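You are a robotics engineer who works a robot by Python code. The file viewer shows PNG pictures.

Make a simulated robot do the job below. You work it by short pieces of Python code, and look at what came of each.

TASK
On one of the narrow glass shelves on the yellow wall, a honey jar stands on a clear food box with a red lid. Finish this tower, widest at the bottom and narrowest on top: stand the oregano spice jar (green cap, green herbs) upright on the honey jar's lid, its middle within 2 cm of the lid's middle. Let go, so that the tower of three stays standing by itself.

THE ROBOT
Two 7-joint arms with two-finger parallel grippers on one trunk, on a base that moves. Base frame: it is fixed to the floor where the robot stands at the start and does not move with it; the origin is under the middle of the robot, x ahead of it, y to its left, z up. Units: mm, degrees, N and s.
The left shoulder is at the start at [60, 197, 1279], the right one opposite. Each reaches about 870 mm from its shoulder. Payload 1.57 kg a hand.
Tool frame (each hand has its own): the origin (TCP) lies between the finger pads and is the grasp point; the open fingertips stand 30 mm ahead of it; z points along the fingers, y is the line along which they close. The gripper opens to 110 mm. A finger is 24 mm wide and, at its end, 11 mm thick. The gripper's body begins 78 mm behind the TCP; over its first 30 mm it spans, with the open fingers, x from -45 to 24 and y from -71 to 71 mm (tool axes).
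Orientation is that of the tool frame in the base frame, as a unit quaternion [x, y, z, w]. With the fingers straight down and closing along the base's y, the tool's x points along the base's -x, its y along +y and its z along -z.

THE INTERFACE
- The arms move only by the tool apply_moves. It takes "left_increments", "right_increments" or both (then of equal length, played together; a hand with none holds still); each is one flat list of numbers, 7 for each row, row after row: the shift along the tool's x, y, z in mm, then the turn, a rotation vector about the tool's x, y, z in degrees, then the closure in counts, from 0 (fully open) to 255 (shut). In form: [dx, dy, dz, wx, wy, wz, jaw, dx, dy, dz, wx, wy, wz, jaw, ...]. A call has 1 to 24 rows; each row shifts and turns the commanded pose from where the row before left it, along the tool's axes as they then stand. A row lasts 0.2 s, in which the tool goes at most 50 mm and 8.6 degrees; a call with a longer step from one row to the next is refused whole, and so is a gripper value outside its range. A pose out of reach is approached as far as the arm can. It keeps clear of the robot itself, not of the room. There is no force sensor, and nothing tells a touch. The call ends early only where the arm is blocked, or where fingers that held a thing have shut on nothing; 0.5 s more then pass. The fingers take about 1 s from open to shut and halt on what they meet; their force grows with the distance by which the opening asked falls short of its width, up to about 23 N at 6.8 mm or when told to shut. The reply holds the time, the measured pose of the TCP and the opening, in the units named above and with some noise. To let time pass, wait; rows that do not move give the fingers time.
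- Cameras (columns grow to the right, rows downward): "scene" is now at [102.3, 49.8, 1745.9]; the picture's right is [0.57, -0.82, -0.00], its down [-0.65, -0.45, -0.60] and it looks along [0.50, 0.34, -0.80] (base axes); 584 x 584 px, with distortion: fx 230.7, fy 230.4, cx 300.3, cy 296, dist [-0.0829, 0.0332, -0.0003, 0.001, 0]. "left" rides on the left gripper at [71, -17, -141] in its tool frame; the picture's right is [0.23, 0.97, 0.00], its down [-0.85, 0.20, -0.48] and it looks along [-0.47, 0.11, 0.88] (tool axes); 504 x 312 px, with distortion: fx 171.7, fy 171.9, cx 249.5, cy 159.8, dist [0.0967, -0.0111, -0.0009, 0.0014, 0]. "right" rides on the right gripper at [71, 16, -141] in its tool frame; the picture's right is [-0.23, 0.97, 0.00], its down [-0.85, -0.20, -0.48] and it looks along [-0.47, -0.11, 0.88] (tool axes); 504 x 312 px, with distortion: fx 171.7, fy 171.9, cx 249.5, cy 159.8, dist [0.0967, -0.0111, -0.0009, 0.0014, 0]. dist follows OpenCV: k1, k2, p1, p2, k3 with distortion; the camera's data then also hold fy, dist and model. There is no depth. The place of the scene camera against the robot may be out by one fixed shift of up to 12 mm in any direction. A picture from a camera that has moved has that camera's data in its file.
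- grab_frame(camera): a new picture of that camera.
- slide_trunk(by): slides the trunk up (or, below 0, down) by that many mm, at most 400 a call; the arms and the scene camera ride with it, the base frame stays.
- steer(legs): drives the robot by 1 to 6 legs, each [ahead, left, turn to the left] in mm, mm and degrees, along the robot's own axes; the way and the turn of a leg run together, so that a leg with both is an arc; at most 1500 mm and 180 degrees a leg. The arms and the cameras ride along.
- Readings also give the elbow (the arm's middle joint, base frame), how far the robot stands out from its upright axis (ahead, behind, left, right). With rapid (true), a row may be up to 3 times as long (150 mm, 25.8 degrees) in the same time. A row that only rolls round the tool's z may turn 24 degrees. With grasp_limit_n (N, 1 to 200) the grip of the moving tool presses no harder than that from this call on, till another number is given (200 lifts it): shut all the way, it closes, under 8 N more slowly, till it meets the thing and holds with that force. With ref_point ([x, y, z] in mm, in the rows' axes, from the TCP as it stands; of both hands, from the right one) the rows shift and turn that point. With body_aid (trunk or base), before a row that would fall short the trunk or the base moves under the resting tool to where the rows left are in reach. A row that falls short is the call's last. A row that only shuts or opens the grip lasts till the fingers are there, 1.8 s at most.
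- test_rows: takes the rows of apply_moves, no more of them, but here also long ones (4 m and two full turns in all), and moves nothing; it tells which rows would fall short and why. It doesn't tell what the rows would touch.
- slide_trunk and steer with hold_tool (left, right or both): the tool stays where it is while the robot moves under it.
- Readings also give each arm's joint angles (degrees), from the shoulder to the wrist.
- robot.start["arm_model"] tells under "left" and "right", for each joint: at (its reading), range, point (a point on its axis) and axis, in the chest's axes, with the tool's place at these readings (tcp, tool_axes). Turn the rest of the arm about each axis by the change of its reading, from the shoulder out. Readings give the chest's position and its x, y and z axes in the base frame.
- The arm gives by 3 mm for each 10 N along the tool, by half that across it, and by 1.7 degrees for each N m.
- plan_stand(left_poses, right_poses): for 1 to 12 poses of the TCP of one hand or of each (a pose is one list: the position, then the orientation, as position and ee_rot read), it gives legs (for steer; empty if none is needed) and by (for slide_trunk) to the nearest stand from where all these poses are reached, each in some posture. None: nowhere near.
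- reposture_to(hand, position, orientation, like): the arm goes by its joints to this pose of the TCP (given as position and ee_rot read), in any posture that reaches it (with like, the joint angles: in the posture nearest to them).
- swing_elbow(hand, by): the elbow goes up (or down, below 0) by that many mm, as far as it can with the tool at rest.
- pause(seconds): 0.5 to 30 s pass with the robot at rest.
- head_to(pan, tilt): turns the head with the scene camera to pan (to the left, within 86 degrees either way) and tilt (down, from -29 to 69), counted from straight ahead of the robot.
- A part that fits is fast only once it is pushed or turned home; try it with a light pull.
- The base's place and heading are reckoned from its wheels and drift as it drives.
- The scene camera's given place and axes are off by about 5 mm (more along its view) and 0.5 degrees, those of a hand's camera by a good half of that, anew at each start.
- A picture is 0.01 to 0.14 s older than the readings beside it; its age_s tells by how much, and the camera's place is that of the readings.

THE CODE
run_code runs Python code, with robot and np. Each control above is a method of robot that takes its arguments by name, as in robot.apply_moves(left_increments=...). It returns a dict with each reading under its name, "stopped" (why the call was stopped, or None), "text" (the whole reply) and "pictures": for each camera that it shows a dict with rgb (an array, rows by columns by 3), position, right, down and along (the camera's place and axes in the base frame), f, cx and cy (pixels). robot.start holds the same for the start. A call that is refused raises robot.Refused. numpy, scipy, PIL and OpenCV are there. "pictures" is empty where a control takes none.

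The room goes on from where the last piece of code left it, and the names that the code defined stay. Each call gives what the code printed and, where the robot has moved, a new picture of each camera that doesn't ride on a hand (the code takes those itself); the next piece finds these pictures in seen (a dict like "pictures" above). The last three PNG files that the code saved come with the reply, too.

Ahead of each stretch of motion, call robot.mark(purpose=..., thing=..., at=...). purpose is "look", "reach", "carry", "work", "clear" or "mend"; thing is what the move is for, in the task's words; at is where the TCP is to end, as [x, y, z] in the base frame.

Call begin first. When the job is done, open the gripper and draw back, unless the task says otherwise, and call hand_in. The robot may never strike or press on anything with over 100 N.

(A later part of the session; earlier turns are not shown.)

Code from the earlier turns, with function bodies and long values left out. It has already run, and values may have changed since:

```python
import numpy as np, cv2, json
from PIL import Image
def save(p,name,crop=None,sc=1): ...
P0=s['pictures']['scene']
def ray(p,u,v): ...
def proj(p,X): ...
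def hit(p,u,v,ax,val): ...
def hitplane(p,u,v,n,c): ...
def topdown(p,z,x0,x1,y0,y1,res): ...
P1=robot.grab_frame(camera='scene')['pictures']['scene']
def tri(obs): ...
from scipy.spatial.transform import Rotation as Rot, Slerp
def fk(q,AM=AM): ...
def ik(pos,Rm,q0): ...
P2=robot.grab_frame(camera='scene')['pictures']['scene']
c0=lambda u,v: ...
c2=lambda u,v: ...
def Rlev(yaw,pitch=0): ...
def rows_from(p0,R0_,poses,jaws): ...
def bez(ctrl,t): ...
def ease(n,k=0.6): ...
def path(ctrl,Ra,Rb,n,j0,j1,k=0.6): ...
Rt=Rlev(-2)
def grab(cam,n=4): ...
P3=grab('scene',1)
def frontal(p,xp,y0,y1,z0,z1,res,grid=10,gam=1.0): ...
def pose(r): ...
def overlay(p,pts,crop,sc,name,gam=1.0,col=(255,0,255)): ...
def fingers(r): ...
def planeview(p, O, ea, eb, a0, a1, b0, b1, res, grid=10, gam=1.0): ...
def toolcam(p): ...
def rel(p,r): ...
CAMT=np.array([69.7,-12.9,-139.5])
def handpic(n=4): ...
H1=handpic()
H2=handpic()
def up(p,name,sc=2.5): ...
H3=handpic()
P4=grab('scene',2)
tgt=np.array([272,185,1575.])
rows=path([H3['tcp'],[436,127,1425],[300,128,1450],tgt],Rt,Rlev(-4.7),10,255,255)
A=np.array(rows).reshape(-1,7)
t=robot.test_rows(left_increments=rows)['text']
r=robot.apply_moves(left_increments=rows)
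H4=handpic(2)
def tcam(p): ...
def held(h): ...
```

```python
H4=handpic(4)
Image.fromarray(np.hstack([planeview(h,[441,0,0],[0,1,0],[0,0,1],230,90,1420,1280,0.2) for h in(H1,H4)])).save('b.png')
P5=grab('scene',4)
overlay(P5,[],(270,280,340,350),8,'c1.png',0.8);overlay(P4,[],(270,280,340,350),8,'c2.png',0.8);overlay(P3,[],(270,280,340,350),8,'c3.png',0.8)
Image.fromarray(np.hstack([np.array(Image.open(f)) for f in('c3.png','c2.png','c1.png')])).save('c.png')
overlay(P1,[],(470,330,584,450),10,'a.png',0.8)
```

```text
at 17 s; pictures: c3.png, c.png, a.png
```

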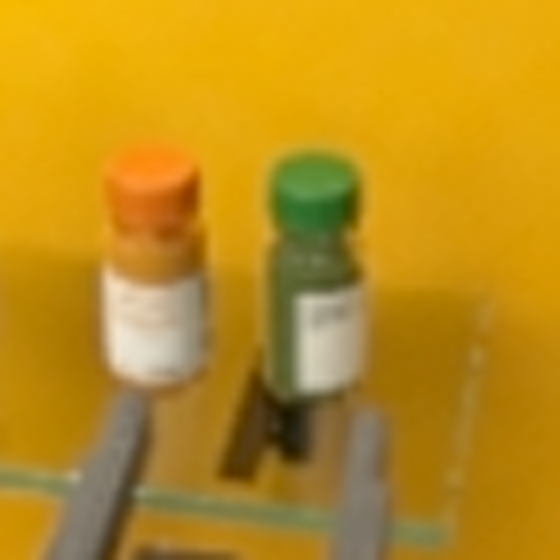

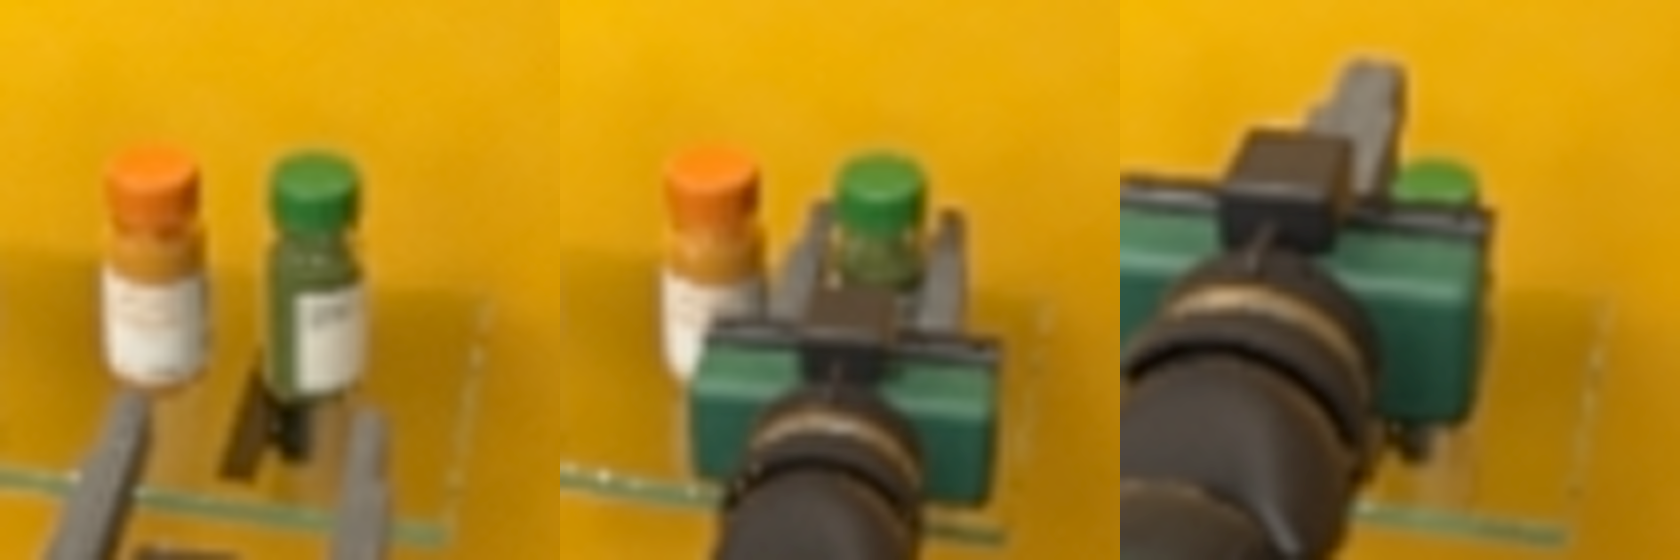

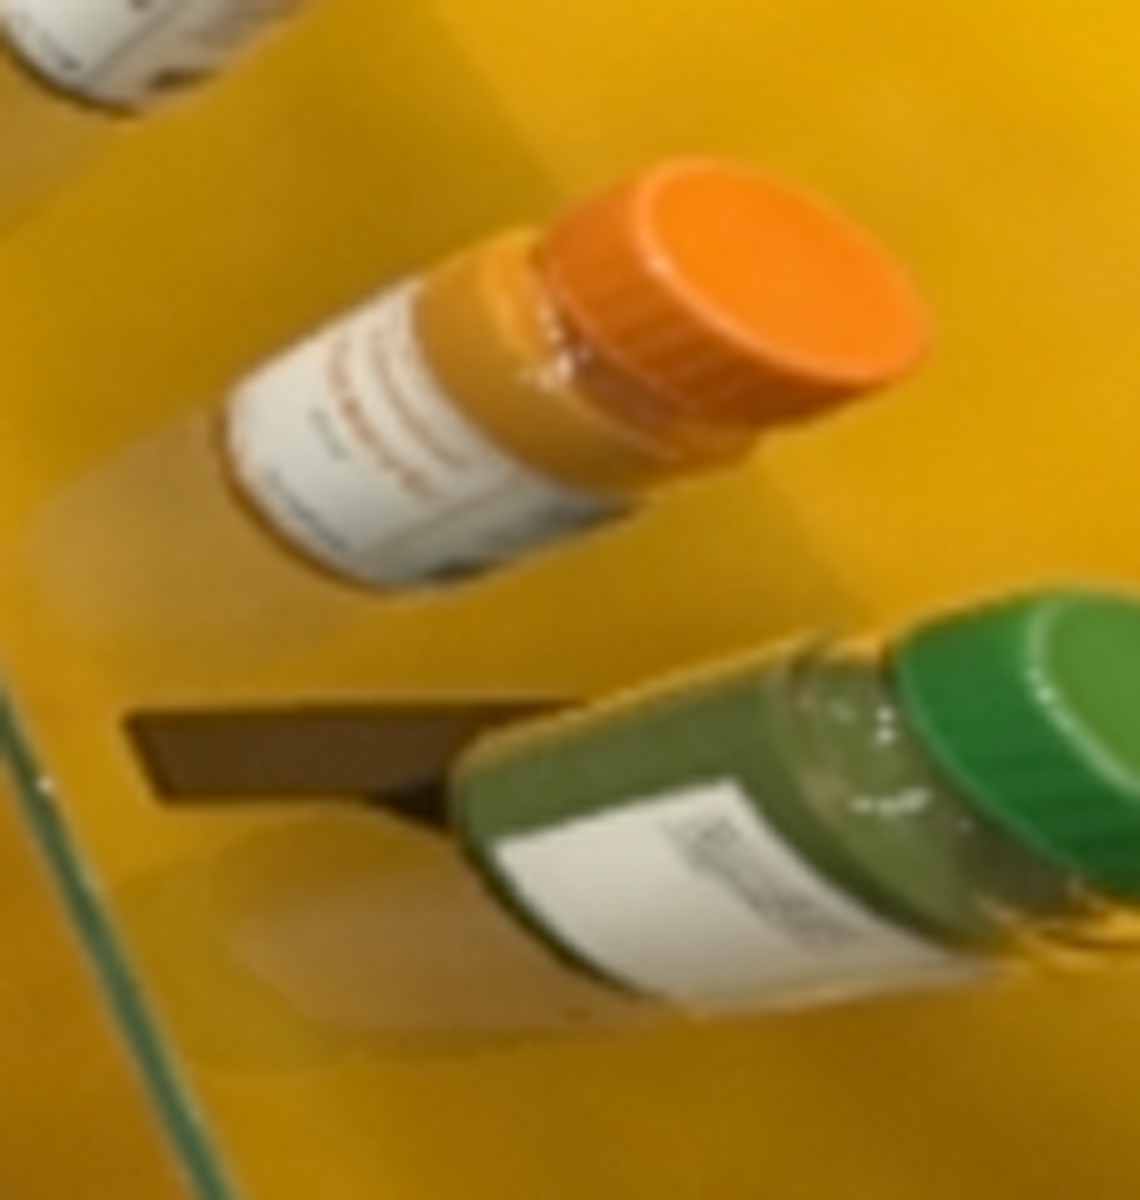

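View /workdir/runs/start0/b.png

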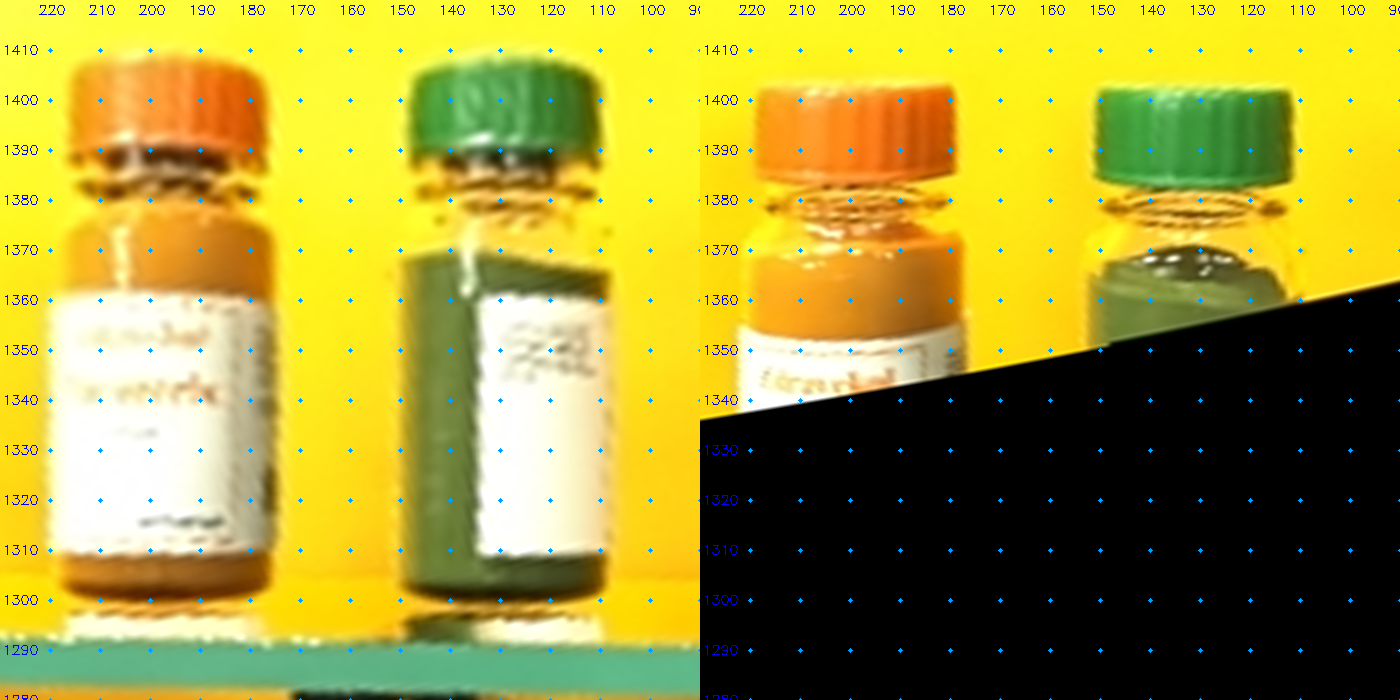

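```python
pm,Rm=pose(r); p0=(pm+H4['tcp'])/2; R0m=Rot.concatenate([Rm,H4['R']]).mean()
tgt=np.array([374,132,1353.])
rows=path([p0,[326,135,1365],tgt],R0m,Rt,7,126,126)
A=np.array(rows).reshape(-1,7);print(np.linalg.norm(A[:,:3],axis=1))
robot.mark(purpose='mend',thing='oregano spice jar',at=tgt.tolist())
r=robot.apply_moves(left_increments=rows,grasp_limit_n=200); print(r['left_position'],r['left_ee_rot'],r['left_width'],r['stopped'])
H5=handpic();print(H5['tcp'],(H5['R']*Rlev(0).inv()).as_rotvec(degrees=True))
up(H5,'a.png')
Image.fromarray(np.hstack([planeview(h,[x,0,0],[0,1,0],[0,0,1],230,90,1420,1280,0.2) for h,x in((H2,441),(H5,436))])).save('b.png')
```

```text
[20.01 29.01 31.02 26.93 20.27 14.09  8.52]
[375.7, 130.6, 1353.6] [0.013, 0.707, -0.013, 0.707] 55.3 None
[ 375.29  132.16 1354.72] [ 0.03  0.07 -1.95]
at 19 s; pictures: scene, a.png, b.png
```

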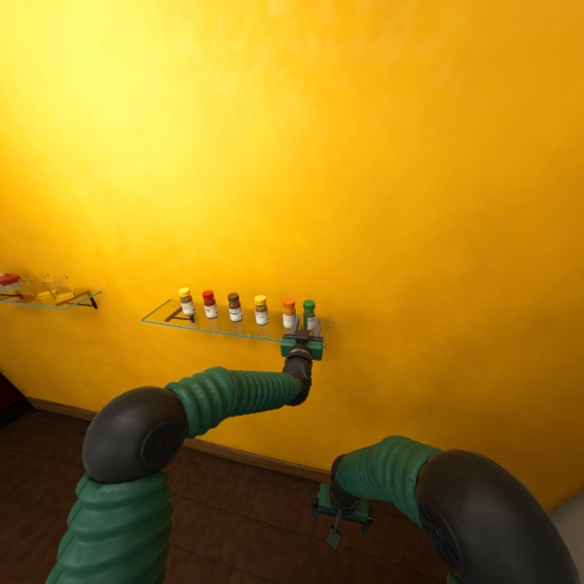

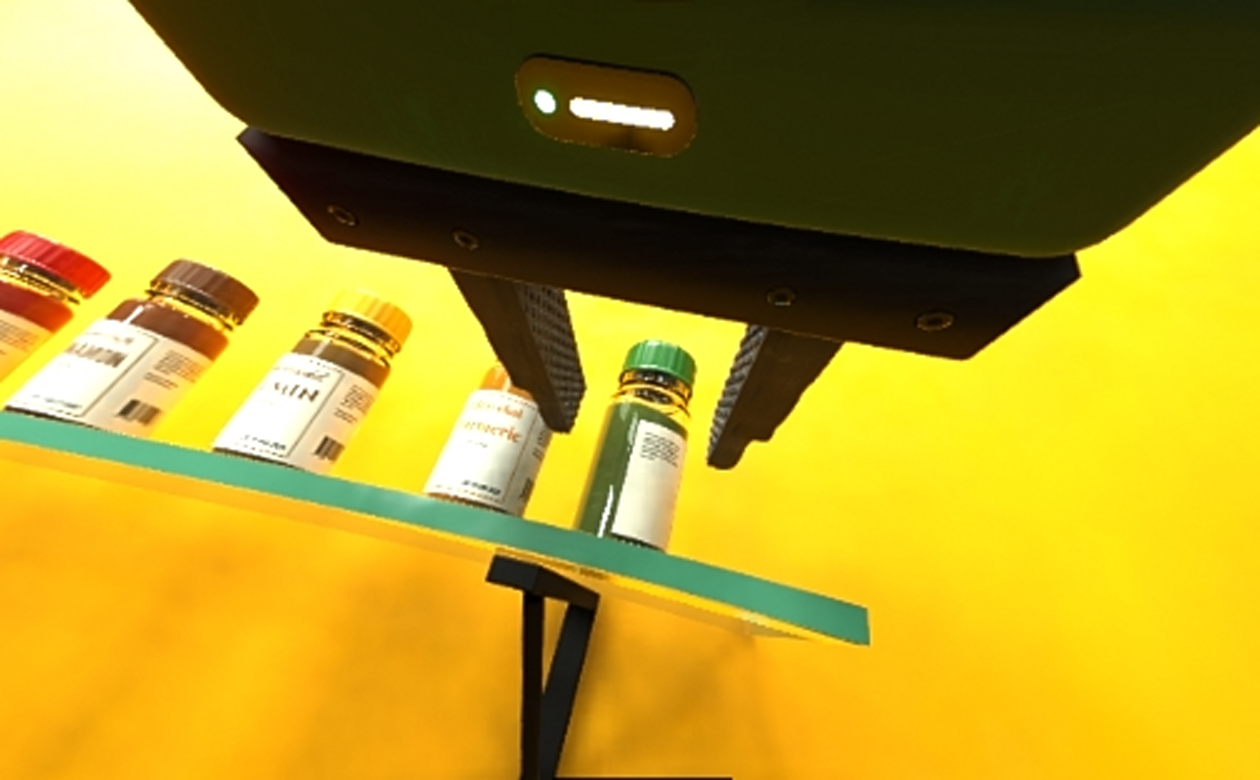

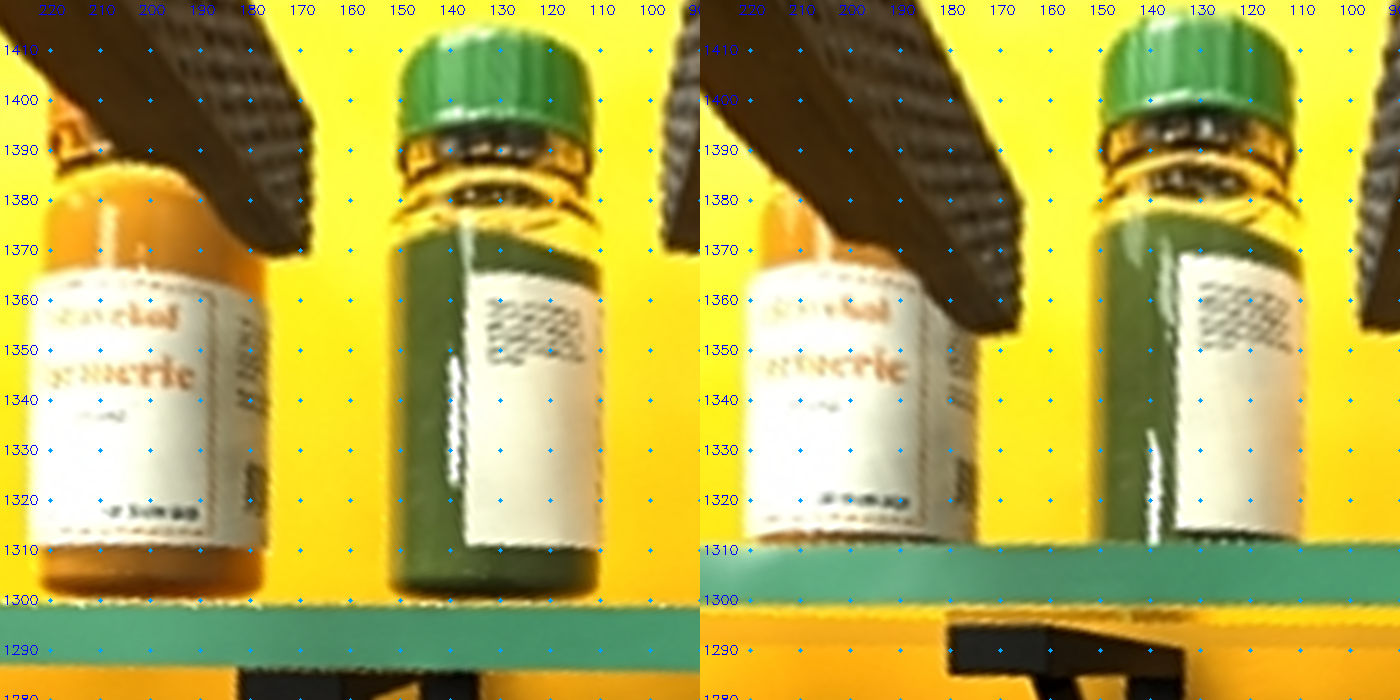

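```python
tgt=np.array([435,130.5,1352.5])
rows=path([H5['tcp'],tgt],Rt,Rt,4,126,126)
robot.mark(purpose='mend',thing='oregano spice jar',at=tgt.tolist())
r=robot.apply_moves(left_increments=rows+[0,0,0,0,0,0,126]+[0,0,0,0,0,0,255]); print(r['time_s'],r['left_position'],r['left_ee_rot'],r['left_width'],r['stopped'])
r6=r;H6=handpic(2);print(H6['tcp'],(H6['R']*Rlev(0).inv()).as_rotvec(degrees=True))
assert 38<r['left_width']<46
robot.mark(purpose='carry',thing='oregano spice jar',at=[435,130,1362])
r=robot.apply_moves(left_increments=[-2,0,0,0,0,0,255,-4,0,0,0,0,0,255,-4,0,0,0,0,0,255]); print(r['time_s'],r['left_position'],r['left_ee_rot'],r['left_width'],r['stopped'])
H7=handpic(2);print(H7['tcp'],(H7['R']*Rlev(0).inv()).as_rotvec(degrees=True))
Image.fromarray(np.hstack([held(H6),held(H7)])).save('b.png')
```

```text
21.4 [433.2, 127.6, 1350.8] [0.011, 0.707, -0.012, 0.707] 42.1 None
[ 432.25  128.41 1351.7 ] [-0.15  0.03 -2.02]
22.4 [433.5, 128.3, 1360.9] [0.012, 0.707, -0.013, 0.707] 42.1 None
[ 433.28  129.69 1362.13] [-0.16  0.05 -2.03]
at 22 s; pictures: scene, b.png
```

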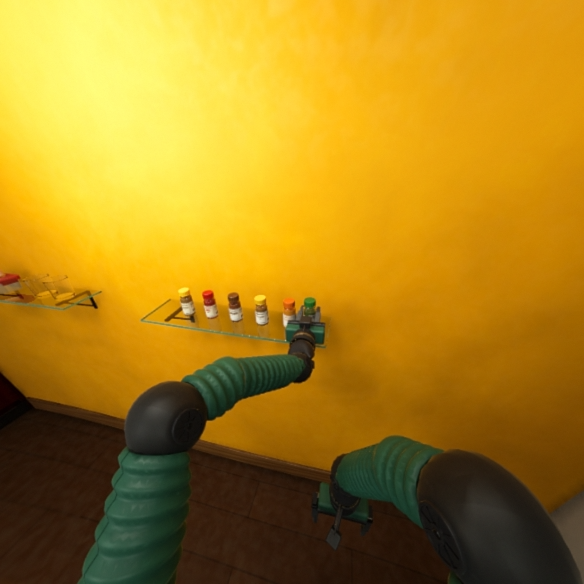

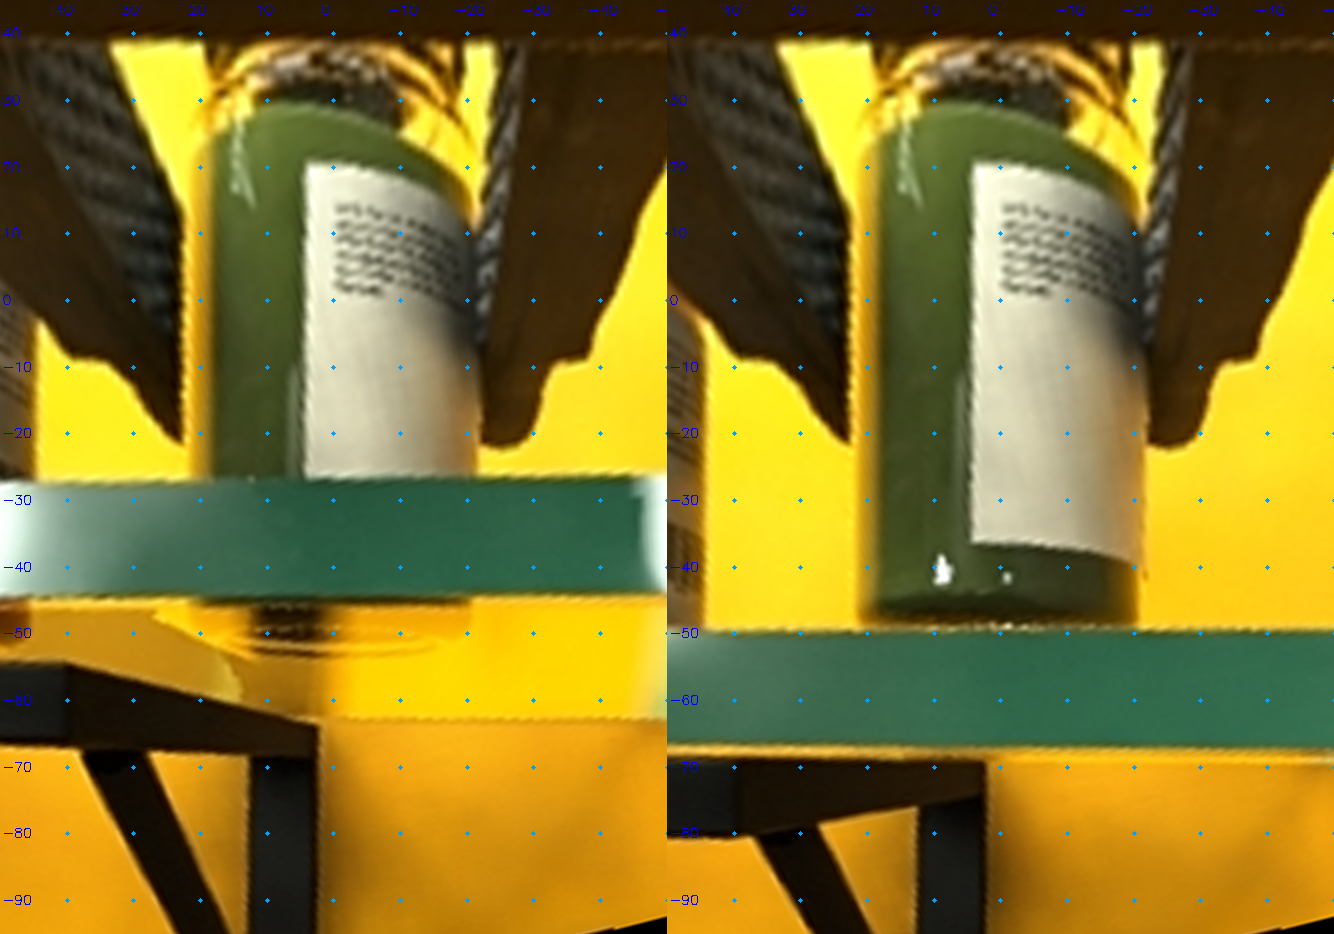

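```python
tgt=np.array([272,185,1570.])
rows=path([H7['tcp'],[431,129,1420],[300,129,1450],tgt],Rt,Rlev(-4.7),13,255,255,k=0.8)
robot.mark(purpose='carry',thing='oregano spice jar',at=tgt.tolist())
r=robot.apply_moves(left_increments=rows); print(r['text'],r['stopped'])
H8=handpic(2);print(H8['tcp'],(H8['R']*Rlev(0).inv()).as_rotvec(degrees=True))
up(H8,'a.png')
Image.fromarray(np.hstack([held(H7),held(H8)])).save('b.png')
```

```text
time_s: 25.4
left_position: [272.0, 185.4, 1567.4]
left_ee_rot: [0.027, 0.705, -0.03, 0.708]
left_width: 42.1
left_joint angles: [23.0, -8.3, 25.2, 108.0, 13.4, -10.9, -9.6]
left_elbow: [-281.3, 241.4, 1592.6]
right_position: [25.4, 12.8, 998.0]
right_ee_rot: [0.043, 0.999, 0.0, -0.001]
right_width: 109.9
right_joint angles: [-23.1, 35.2, 6.5, 121.4, -9.4, 23.9, 37.0]
right_elbow: [-115.2, -64.5, 1512.9]
left joints allow a turn about the tool's z of: [230.0, -240.0]
trunk travel left (down, up): [-775.0, 215.0]
robot x, y, heading: [-350.4, 65.8, -5.0]
stands out: [641.0, 311.0, 286.0, 284.0]
chest position: [-349.4, 67.1, 1277.0]
chest axes: [[0.9963, -0.0858, -0.0019], [0.0858, 0.9963, -0.0007], [0.0019, 0.0005, 1.0]]
head pan, tilt: [12.0, 27.9] None
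[ 271.19  186.32 1568.38] [-0.2  -0.17 -4.43]
at 25 s; pictures: scene, a.png, b.png
```

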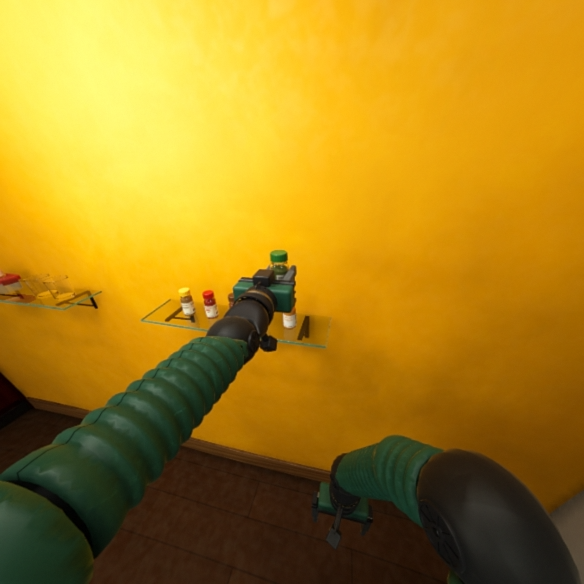

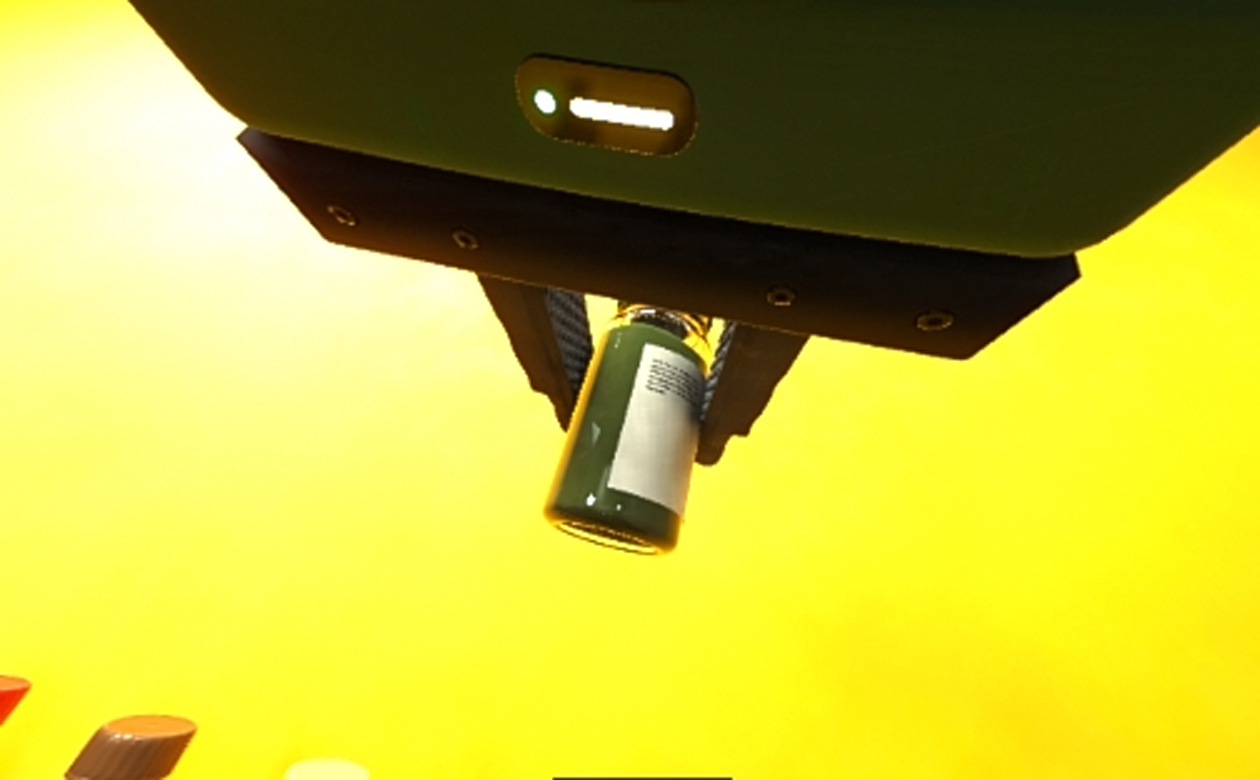

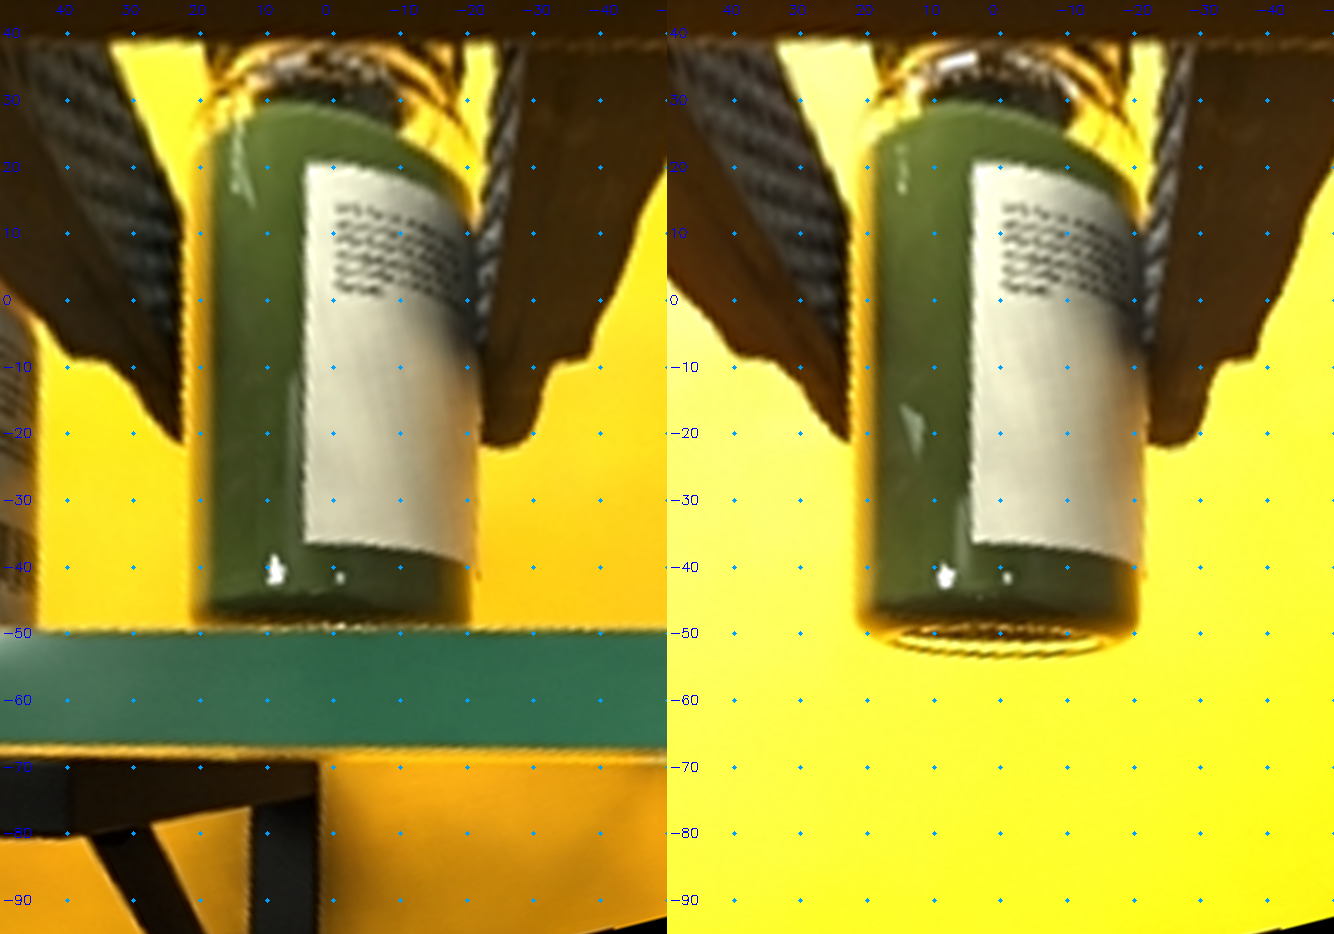

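```python
robot.mark(purpose='carry',thing='oregano spice jar',at=[403,1680,1568])
r=robot.steer(legs=[[0,1500,0]]); print(r['text'],r['stopped'])
H9=handpic(4);print(H9['tcp'],(H9['R']*Rlev(0).inv()).as_rotvec(degrees=True));r9=r
up(H9,'a.png')
P6=grab('scene',4);overlay(P6,[],(190,230,410,370),6,'b.png',0.8)
```

```text
time_s: 32.5
left_position: [436.9, 1609.1, 1567.0]
left_ee_rot: [0.048, 0.705, -0.051, 0.706]
left_width: 42.1
left_joint angles: [23.4, -8.3, 25.9, 108.1, 14.1, -11.0, -10.3]
left_elbow: [-111.6, 1695.2, 1590.1]
right_position: [179.1, 1452.1, 997.8]
right_ee_rot: [0.076, 0.997, -0.002, -0.001]
right_width: 109.9
right_joint angles: [-22.8, 35.2, 6.6, 121.6, -9.4, 23.7, 36.8]
right_elbow: [40.3, 1380.2, 1514.2]
trunk travel left (down, up): [-774.0, 216.0]
robot x, y, heading: [-190.2, 1527.5, -8.7]
stands out: [641.0, 312.0, 306.0, 294.0]
chest position: [-190.7, 1532.8, 1277.8]
chest axes: [[0.9886, -0.1505, -0.0019], [0.1505, 0.9886, -0.0032], [0.0024, 0.0029, 1.0]]
head pan, tilt: [12.0, 27.9] None
[ 436.35 1610.75 1567.87] [-0.25 -0.12 -8.27]
at 33 s; pictures: scene, a.png, b.png
```

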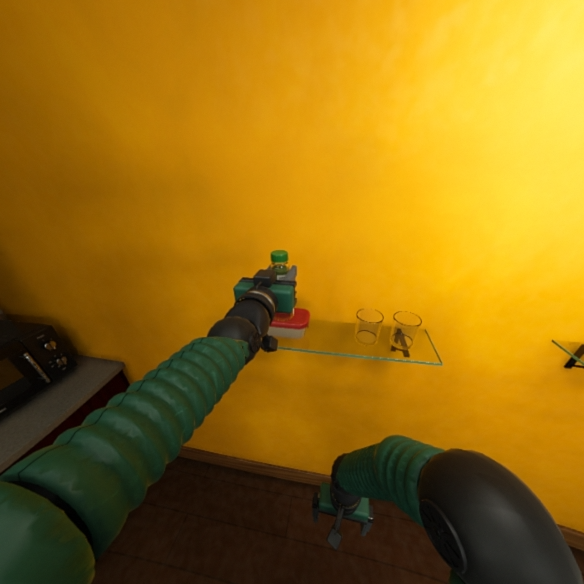

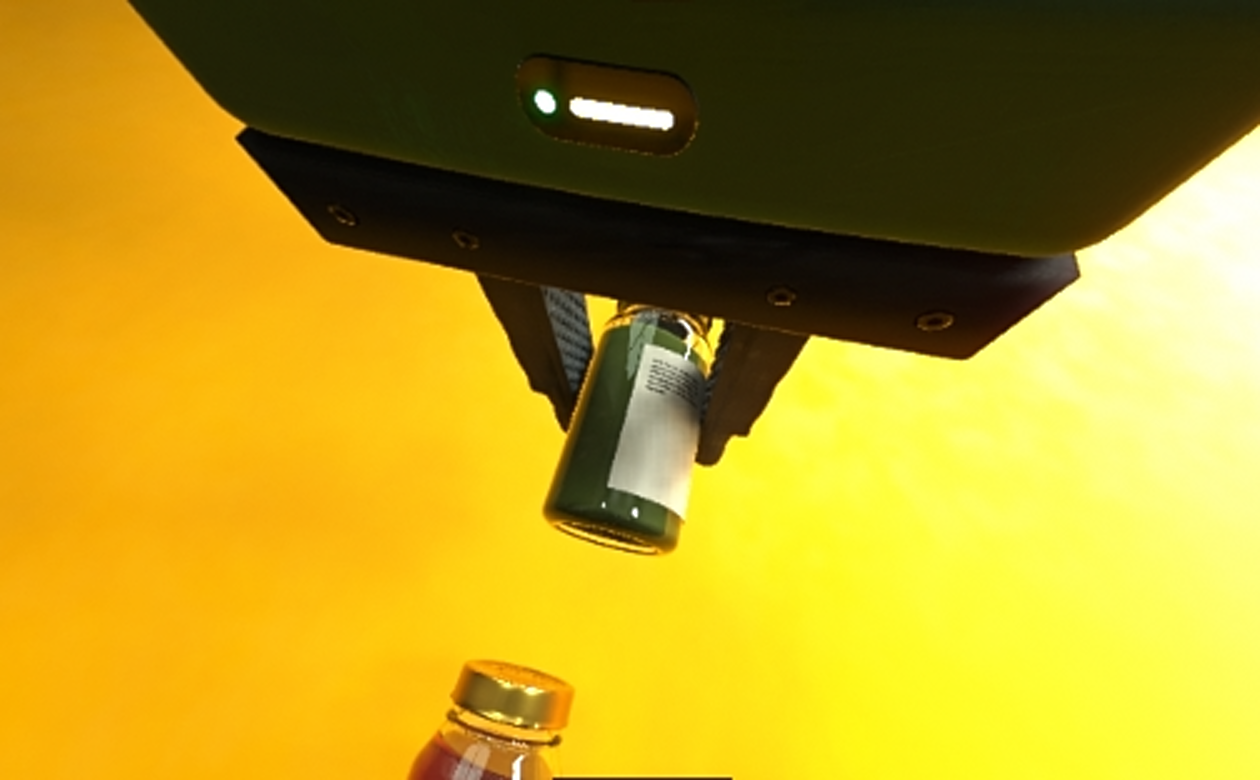

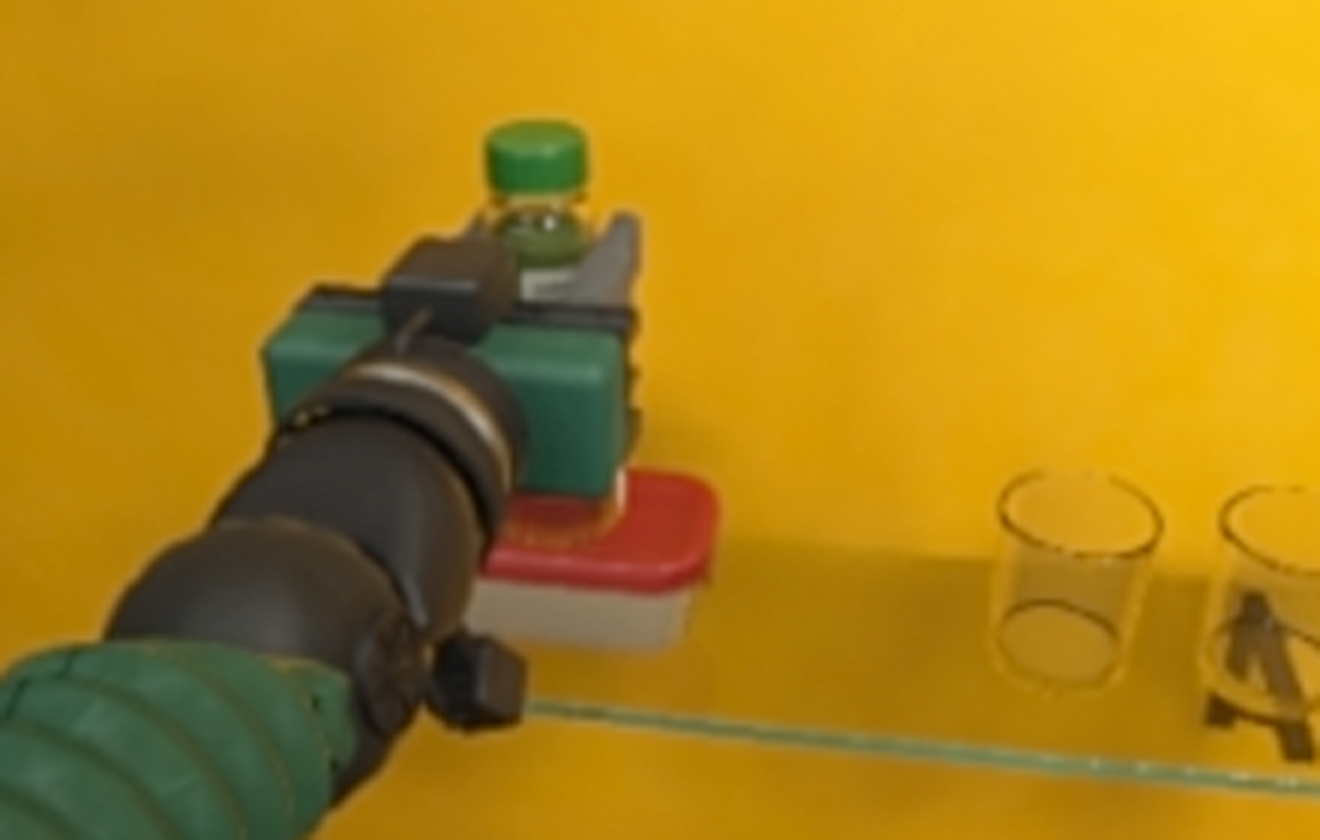

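```python
yaw=-8.3
ea=Rot.from_euler('z',yaw,degrees=True).apply([1,0,0]);el=Rot.from_euler('z',yaw,degrees=True).apply([0,1,0]);ez=np.array([0,0,1.])
O=np.array([H9['tcp'][0],H9['tcp'][1],0])
loc=lambda X:np.array([(X-O)@ea,(X-O)@el,X[2]])
glo=lambda a,l,z:O+a*ea+l*el+z*ez
def sc_corr(p):
    q=dict(p);q['position']=p['position']+11.0*p['down'];return q
Q6=sc_corr(P6)
c6=lambda u,v:(190+(u+.5)/6-.5,230+(v+.5)/6-.5)
for nm,uv,z in [('edge',c6(540,704),1300),('edge',c6(1300,780),1300),('corner',(442,363.5),1300),('back',(426,329),1300),('honey front',c6(560,545),1360),('honey right',c6(628,505),1360),('lid front',c6(600,570),1360),('lid back',c6(670,470),1360),('box foot',c6(600,650),1300),('cap',c6(537,136),1620)]:
    print(nm,loc(hit(Q6,*uv,2,z)))
print(loc(H9['position']))
def front(h,a,l0=90,l1=-40,z0=1540,z1=1410,res=0.2,gam=1.0): return planeview(h,O+a*ea,el,ez,l0,l1,z0,z1,res,gam=gam)
Image.fromarray(front(H9,120,res=0.13)).save('a.png')
```

```text
edge [  52.75   28.72 1300.  ]
edge [  71.42 -351.53 1300.  ]
corner [  73.48 -452.66 1300.  ]
back [ 245.43 -451.22 1300.  ]
honey front [ 111.88   32.06 1360.  ]
honey right [ 158.22    5.4  1360.  ]
lid front [  93.89    5.55 1360.  ]
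lid back [ 200.34  -10.07 1360.  ]
box foot [ 102.72    9.   1300.  ]
cap [   5.34    2.84 1620.  ]
[-139.33  -13.26 1497.89]
at 33 s; pictures: a.png
```

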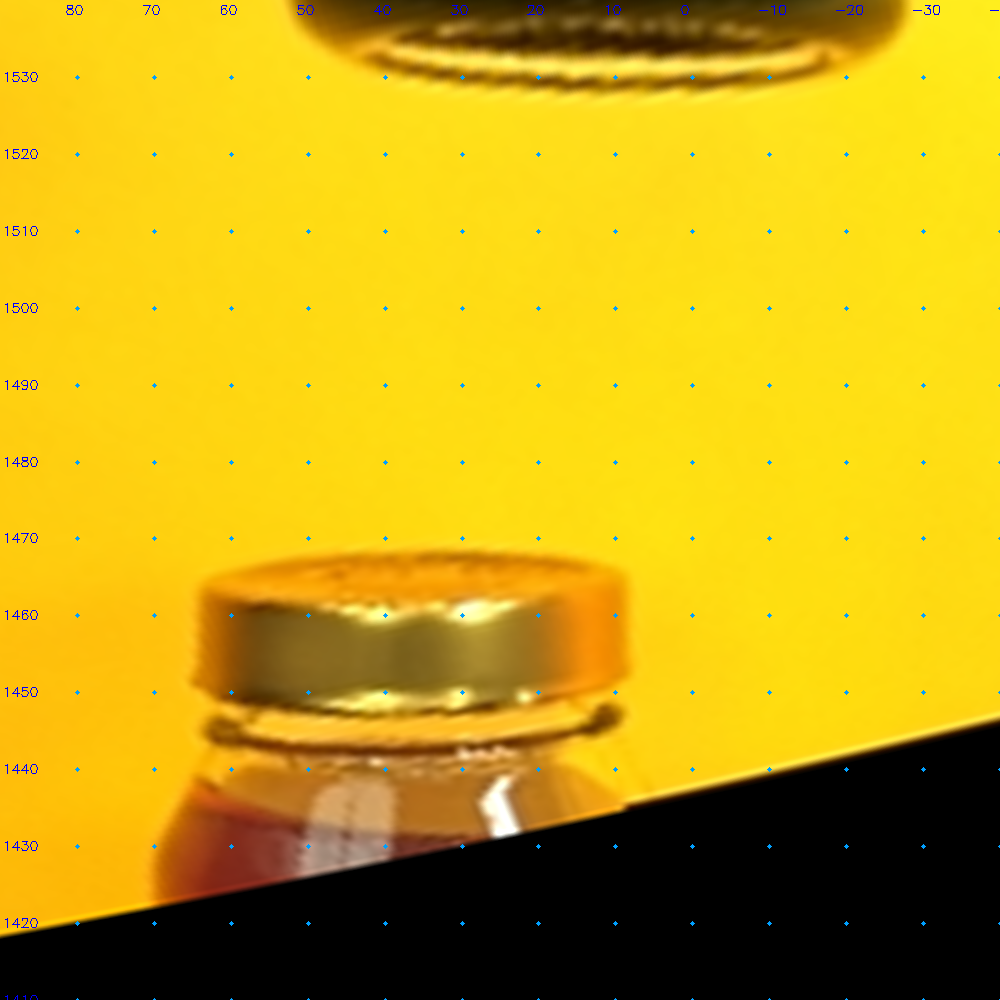

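```python
Ry=Rlev(yaw)
tgt=glo(78,40,1535)
rows=path([H9['tcp'],glo(35,36,1545),tgt],Ry,Ry,6,255,255,k=0.8)
robot.mark(purpose='carry',thing='oregano spice jar',at=tgt.tolist())
r=robot.apply_moves(left_increments=rows); print(r['time_s'],loc(np.array(r['left_position'])),r['left_ee_rot'],r['left_width'],r['stopped'])
r10=r;H10=handpic(4);print(loc(H10['tcp']),loc(H10['position']),(H10['R']*Rlev(0).inv()).as_rotvec(degrees=True))
Image.fromarray(np.hstack([front(h,143,90,-10,1500,1400,0.14) for h in (H9,H10)])).save('a.png')
up(H10,'b.png')
P7=grab('scene',4);overlay(P7,[],(230,240,340,360),9,'c.png',0.8)
```

```text
34.9 [  79.28   38.09 1536.  ] [0.049, 0.705, -0.051, 0.706] 42.1 None
[  79.7    37.53 1535.09] [ -59.63   24.44 1465.1 ] [-0.11 -0.12 -8.27]
at 35 s; pictures: scene, a.png, b.png, c.png
```

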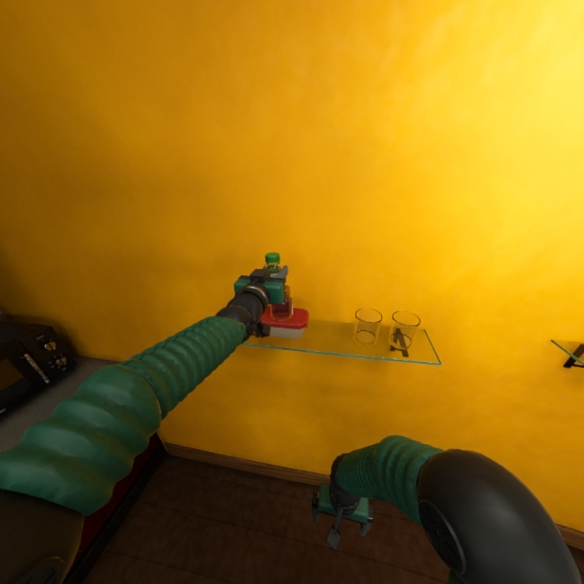

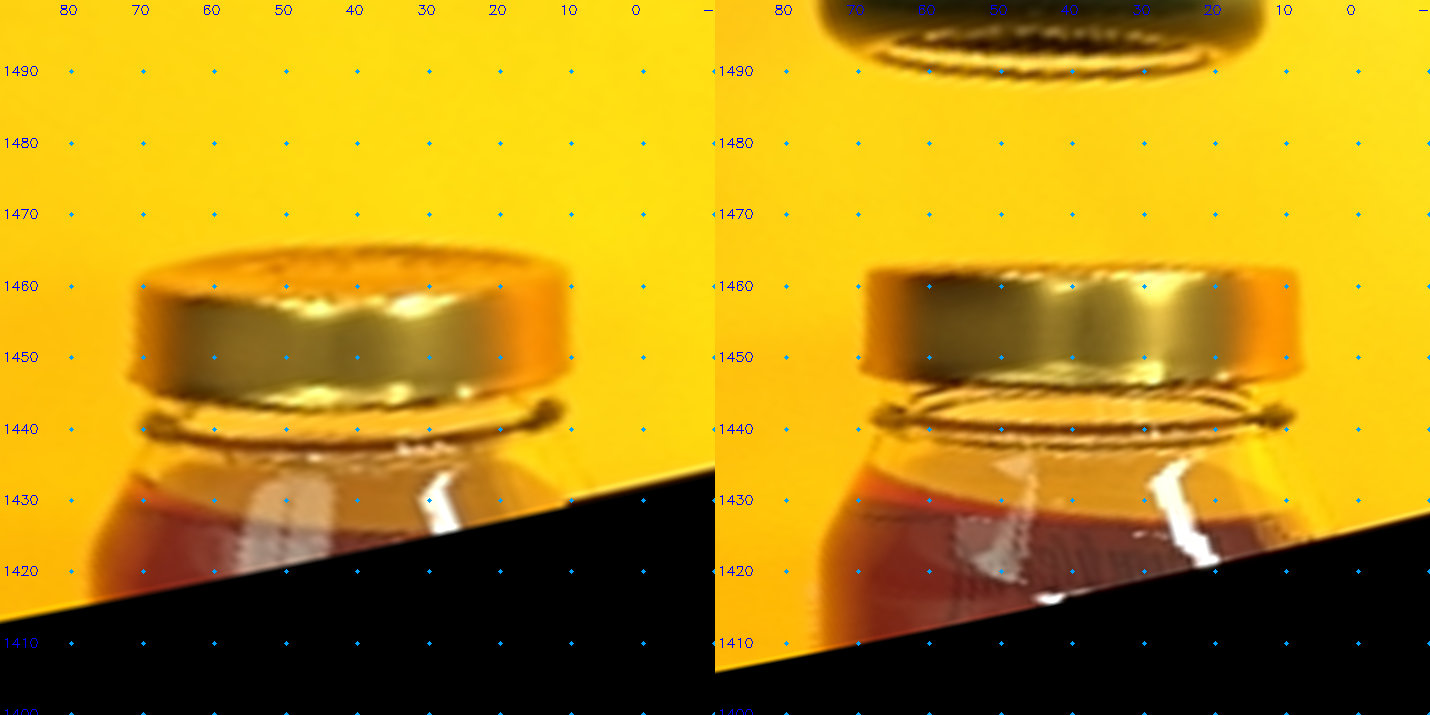

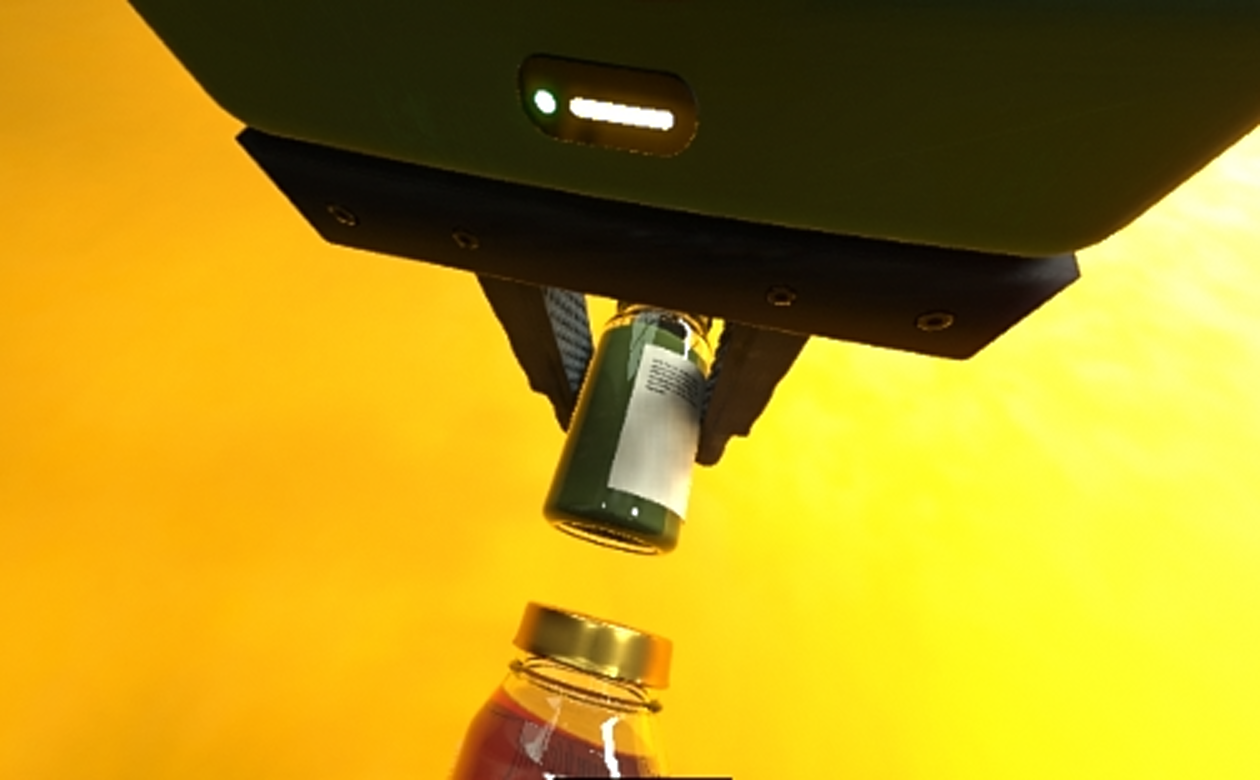

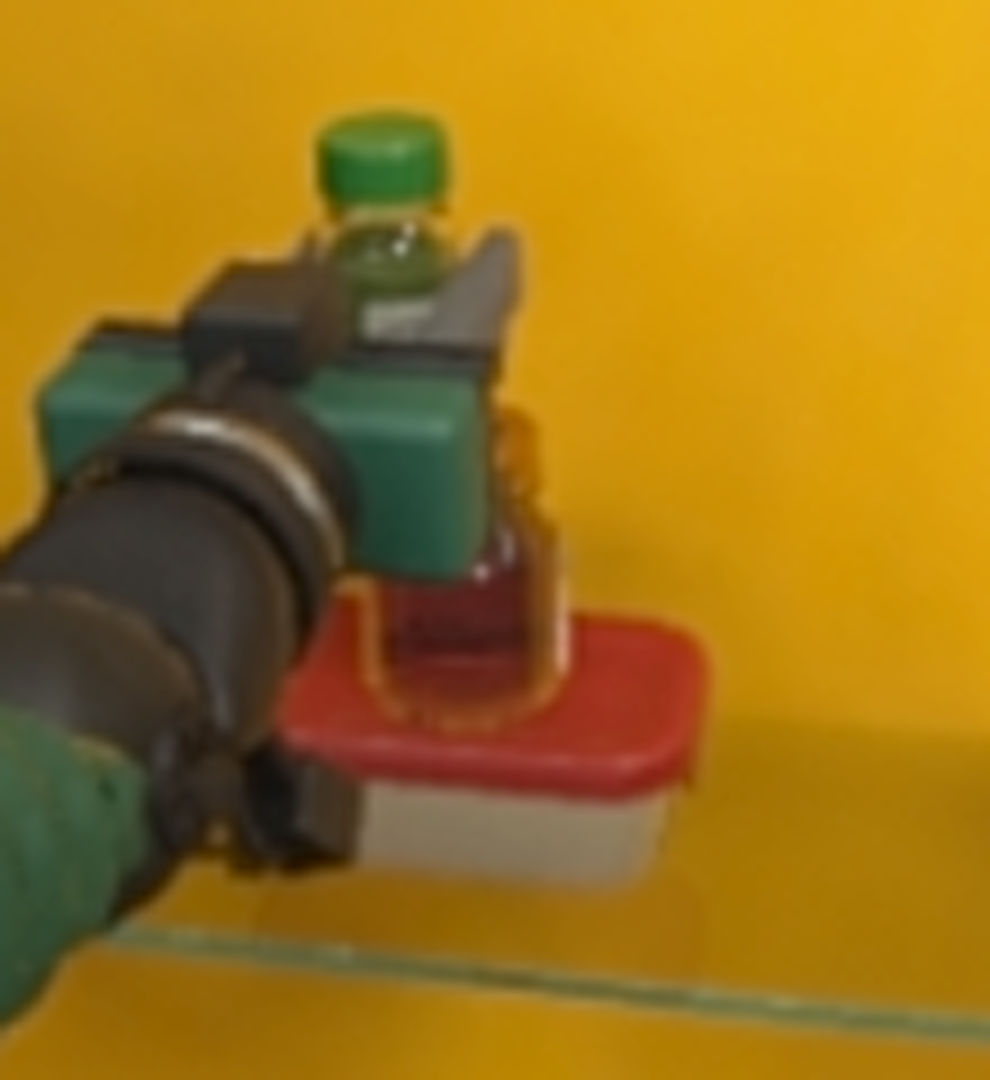

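```python
tgt=glo(141,38.3,1522)
rows=path([H10['tcp'],glo(120,38,1532),tgt],Ry,Ry,5,255,255,k=0.8)
robot.mark(purpose='carry',thing='oregano spice jar',at=tgt.tolist())
r=robot.apply_moves(left_increments=rows); print(r['time_s'],loc(np.array(r['left_position'])),r['left_ee_rot'],r['left_width'],r['stopped'])
r11=r;H11=handpic(4);print(loc(H11['tcp']),loc(H11['position']),(H11['R']*Rlev(0).inv()).as_rotvec(degrees=True))
Image.fromarray(np.hstack([front(h,142,90,-10,1510,1410,0.14) for h in (H10,H11)])).save('a.png')
up(H11,'b.png')
P8=grab('scene',4);overlay(P8,[],(230,240,340,360),9,'c.png',0.8)
def lid_edges(h,a,z0,z1):
    im=planeview(h,O+a*ea,el,ez,90,-10,z0,z1,0.1,grid=0).astype(float)[...,1].mean(0)
    g=np.gradient(cv2.GaussianBlur(im[None],(0,0),4)[0]);ls=90-0.1*np.arange(len(g))
    m=(ls>65)&(ls<76);L=ls[m][np.argmin(g[m])];m=(ls>2)&(ls<13);Rr=ls[m][np.argmax(g[m])]
    c=loc(h['position']);t1=np.arctan2(L-c[1],a-c[0]);t2=np.arctan2(Rr-c[1],a-c[0])
    return c,(t1+t2)/2,(t1-t2)/2,L,Rr
for D in(57,58,59,60,61):
    out=[]
    for h,z in((H9,1455),(H10,1455),(H11,1455)):
        c,t,hw,L,Rr=lid_edges(h,142,z+3,z-3);d=D/2/np.sin(hw);out.append(c[:2]+d*np.array([np.cos(t),np.sin(t)]))
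    print(D,out)
```

```text
36.2 [ 141.19   39.04 1522.8 ] [0.049, 0.704, -0.051, 0.707] 42.1 None
[ 139.83   40.1  1522.16] [   0.45   26.84 1452.28] [-0.25 -0.08 -8.28]
57 [array([131.98,  38.06]), array([133.22,  37.59]), array([131.2 ,  38.64])]
58 [array([136.74,  38.96]), array([136.6 ,  37.82]), array([133.49,  38.84])]
59 [array([141.5 ,  39.86]), array([139.99,  38.06]), array([135.78,  39.05])]
60 [array([146.26,  40.76]), array([143.37,  38.29]), array([138.08,  39.26])]
61 [array([151.02,  41.66]), array([146.75,  38.52]), array([140.37,  39.47])]
at 36 s; pictures: scene, a.png, b.png, c.png
```

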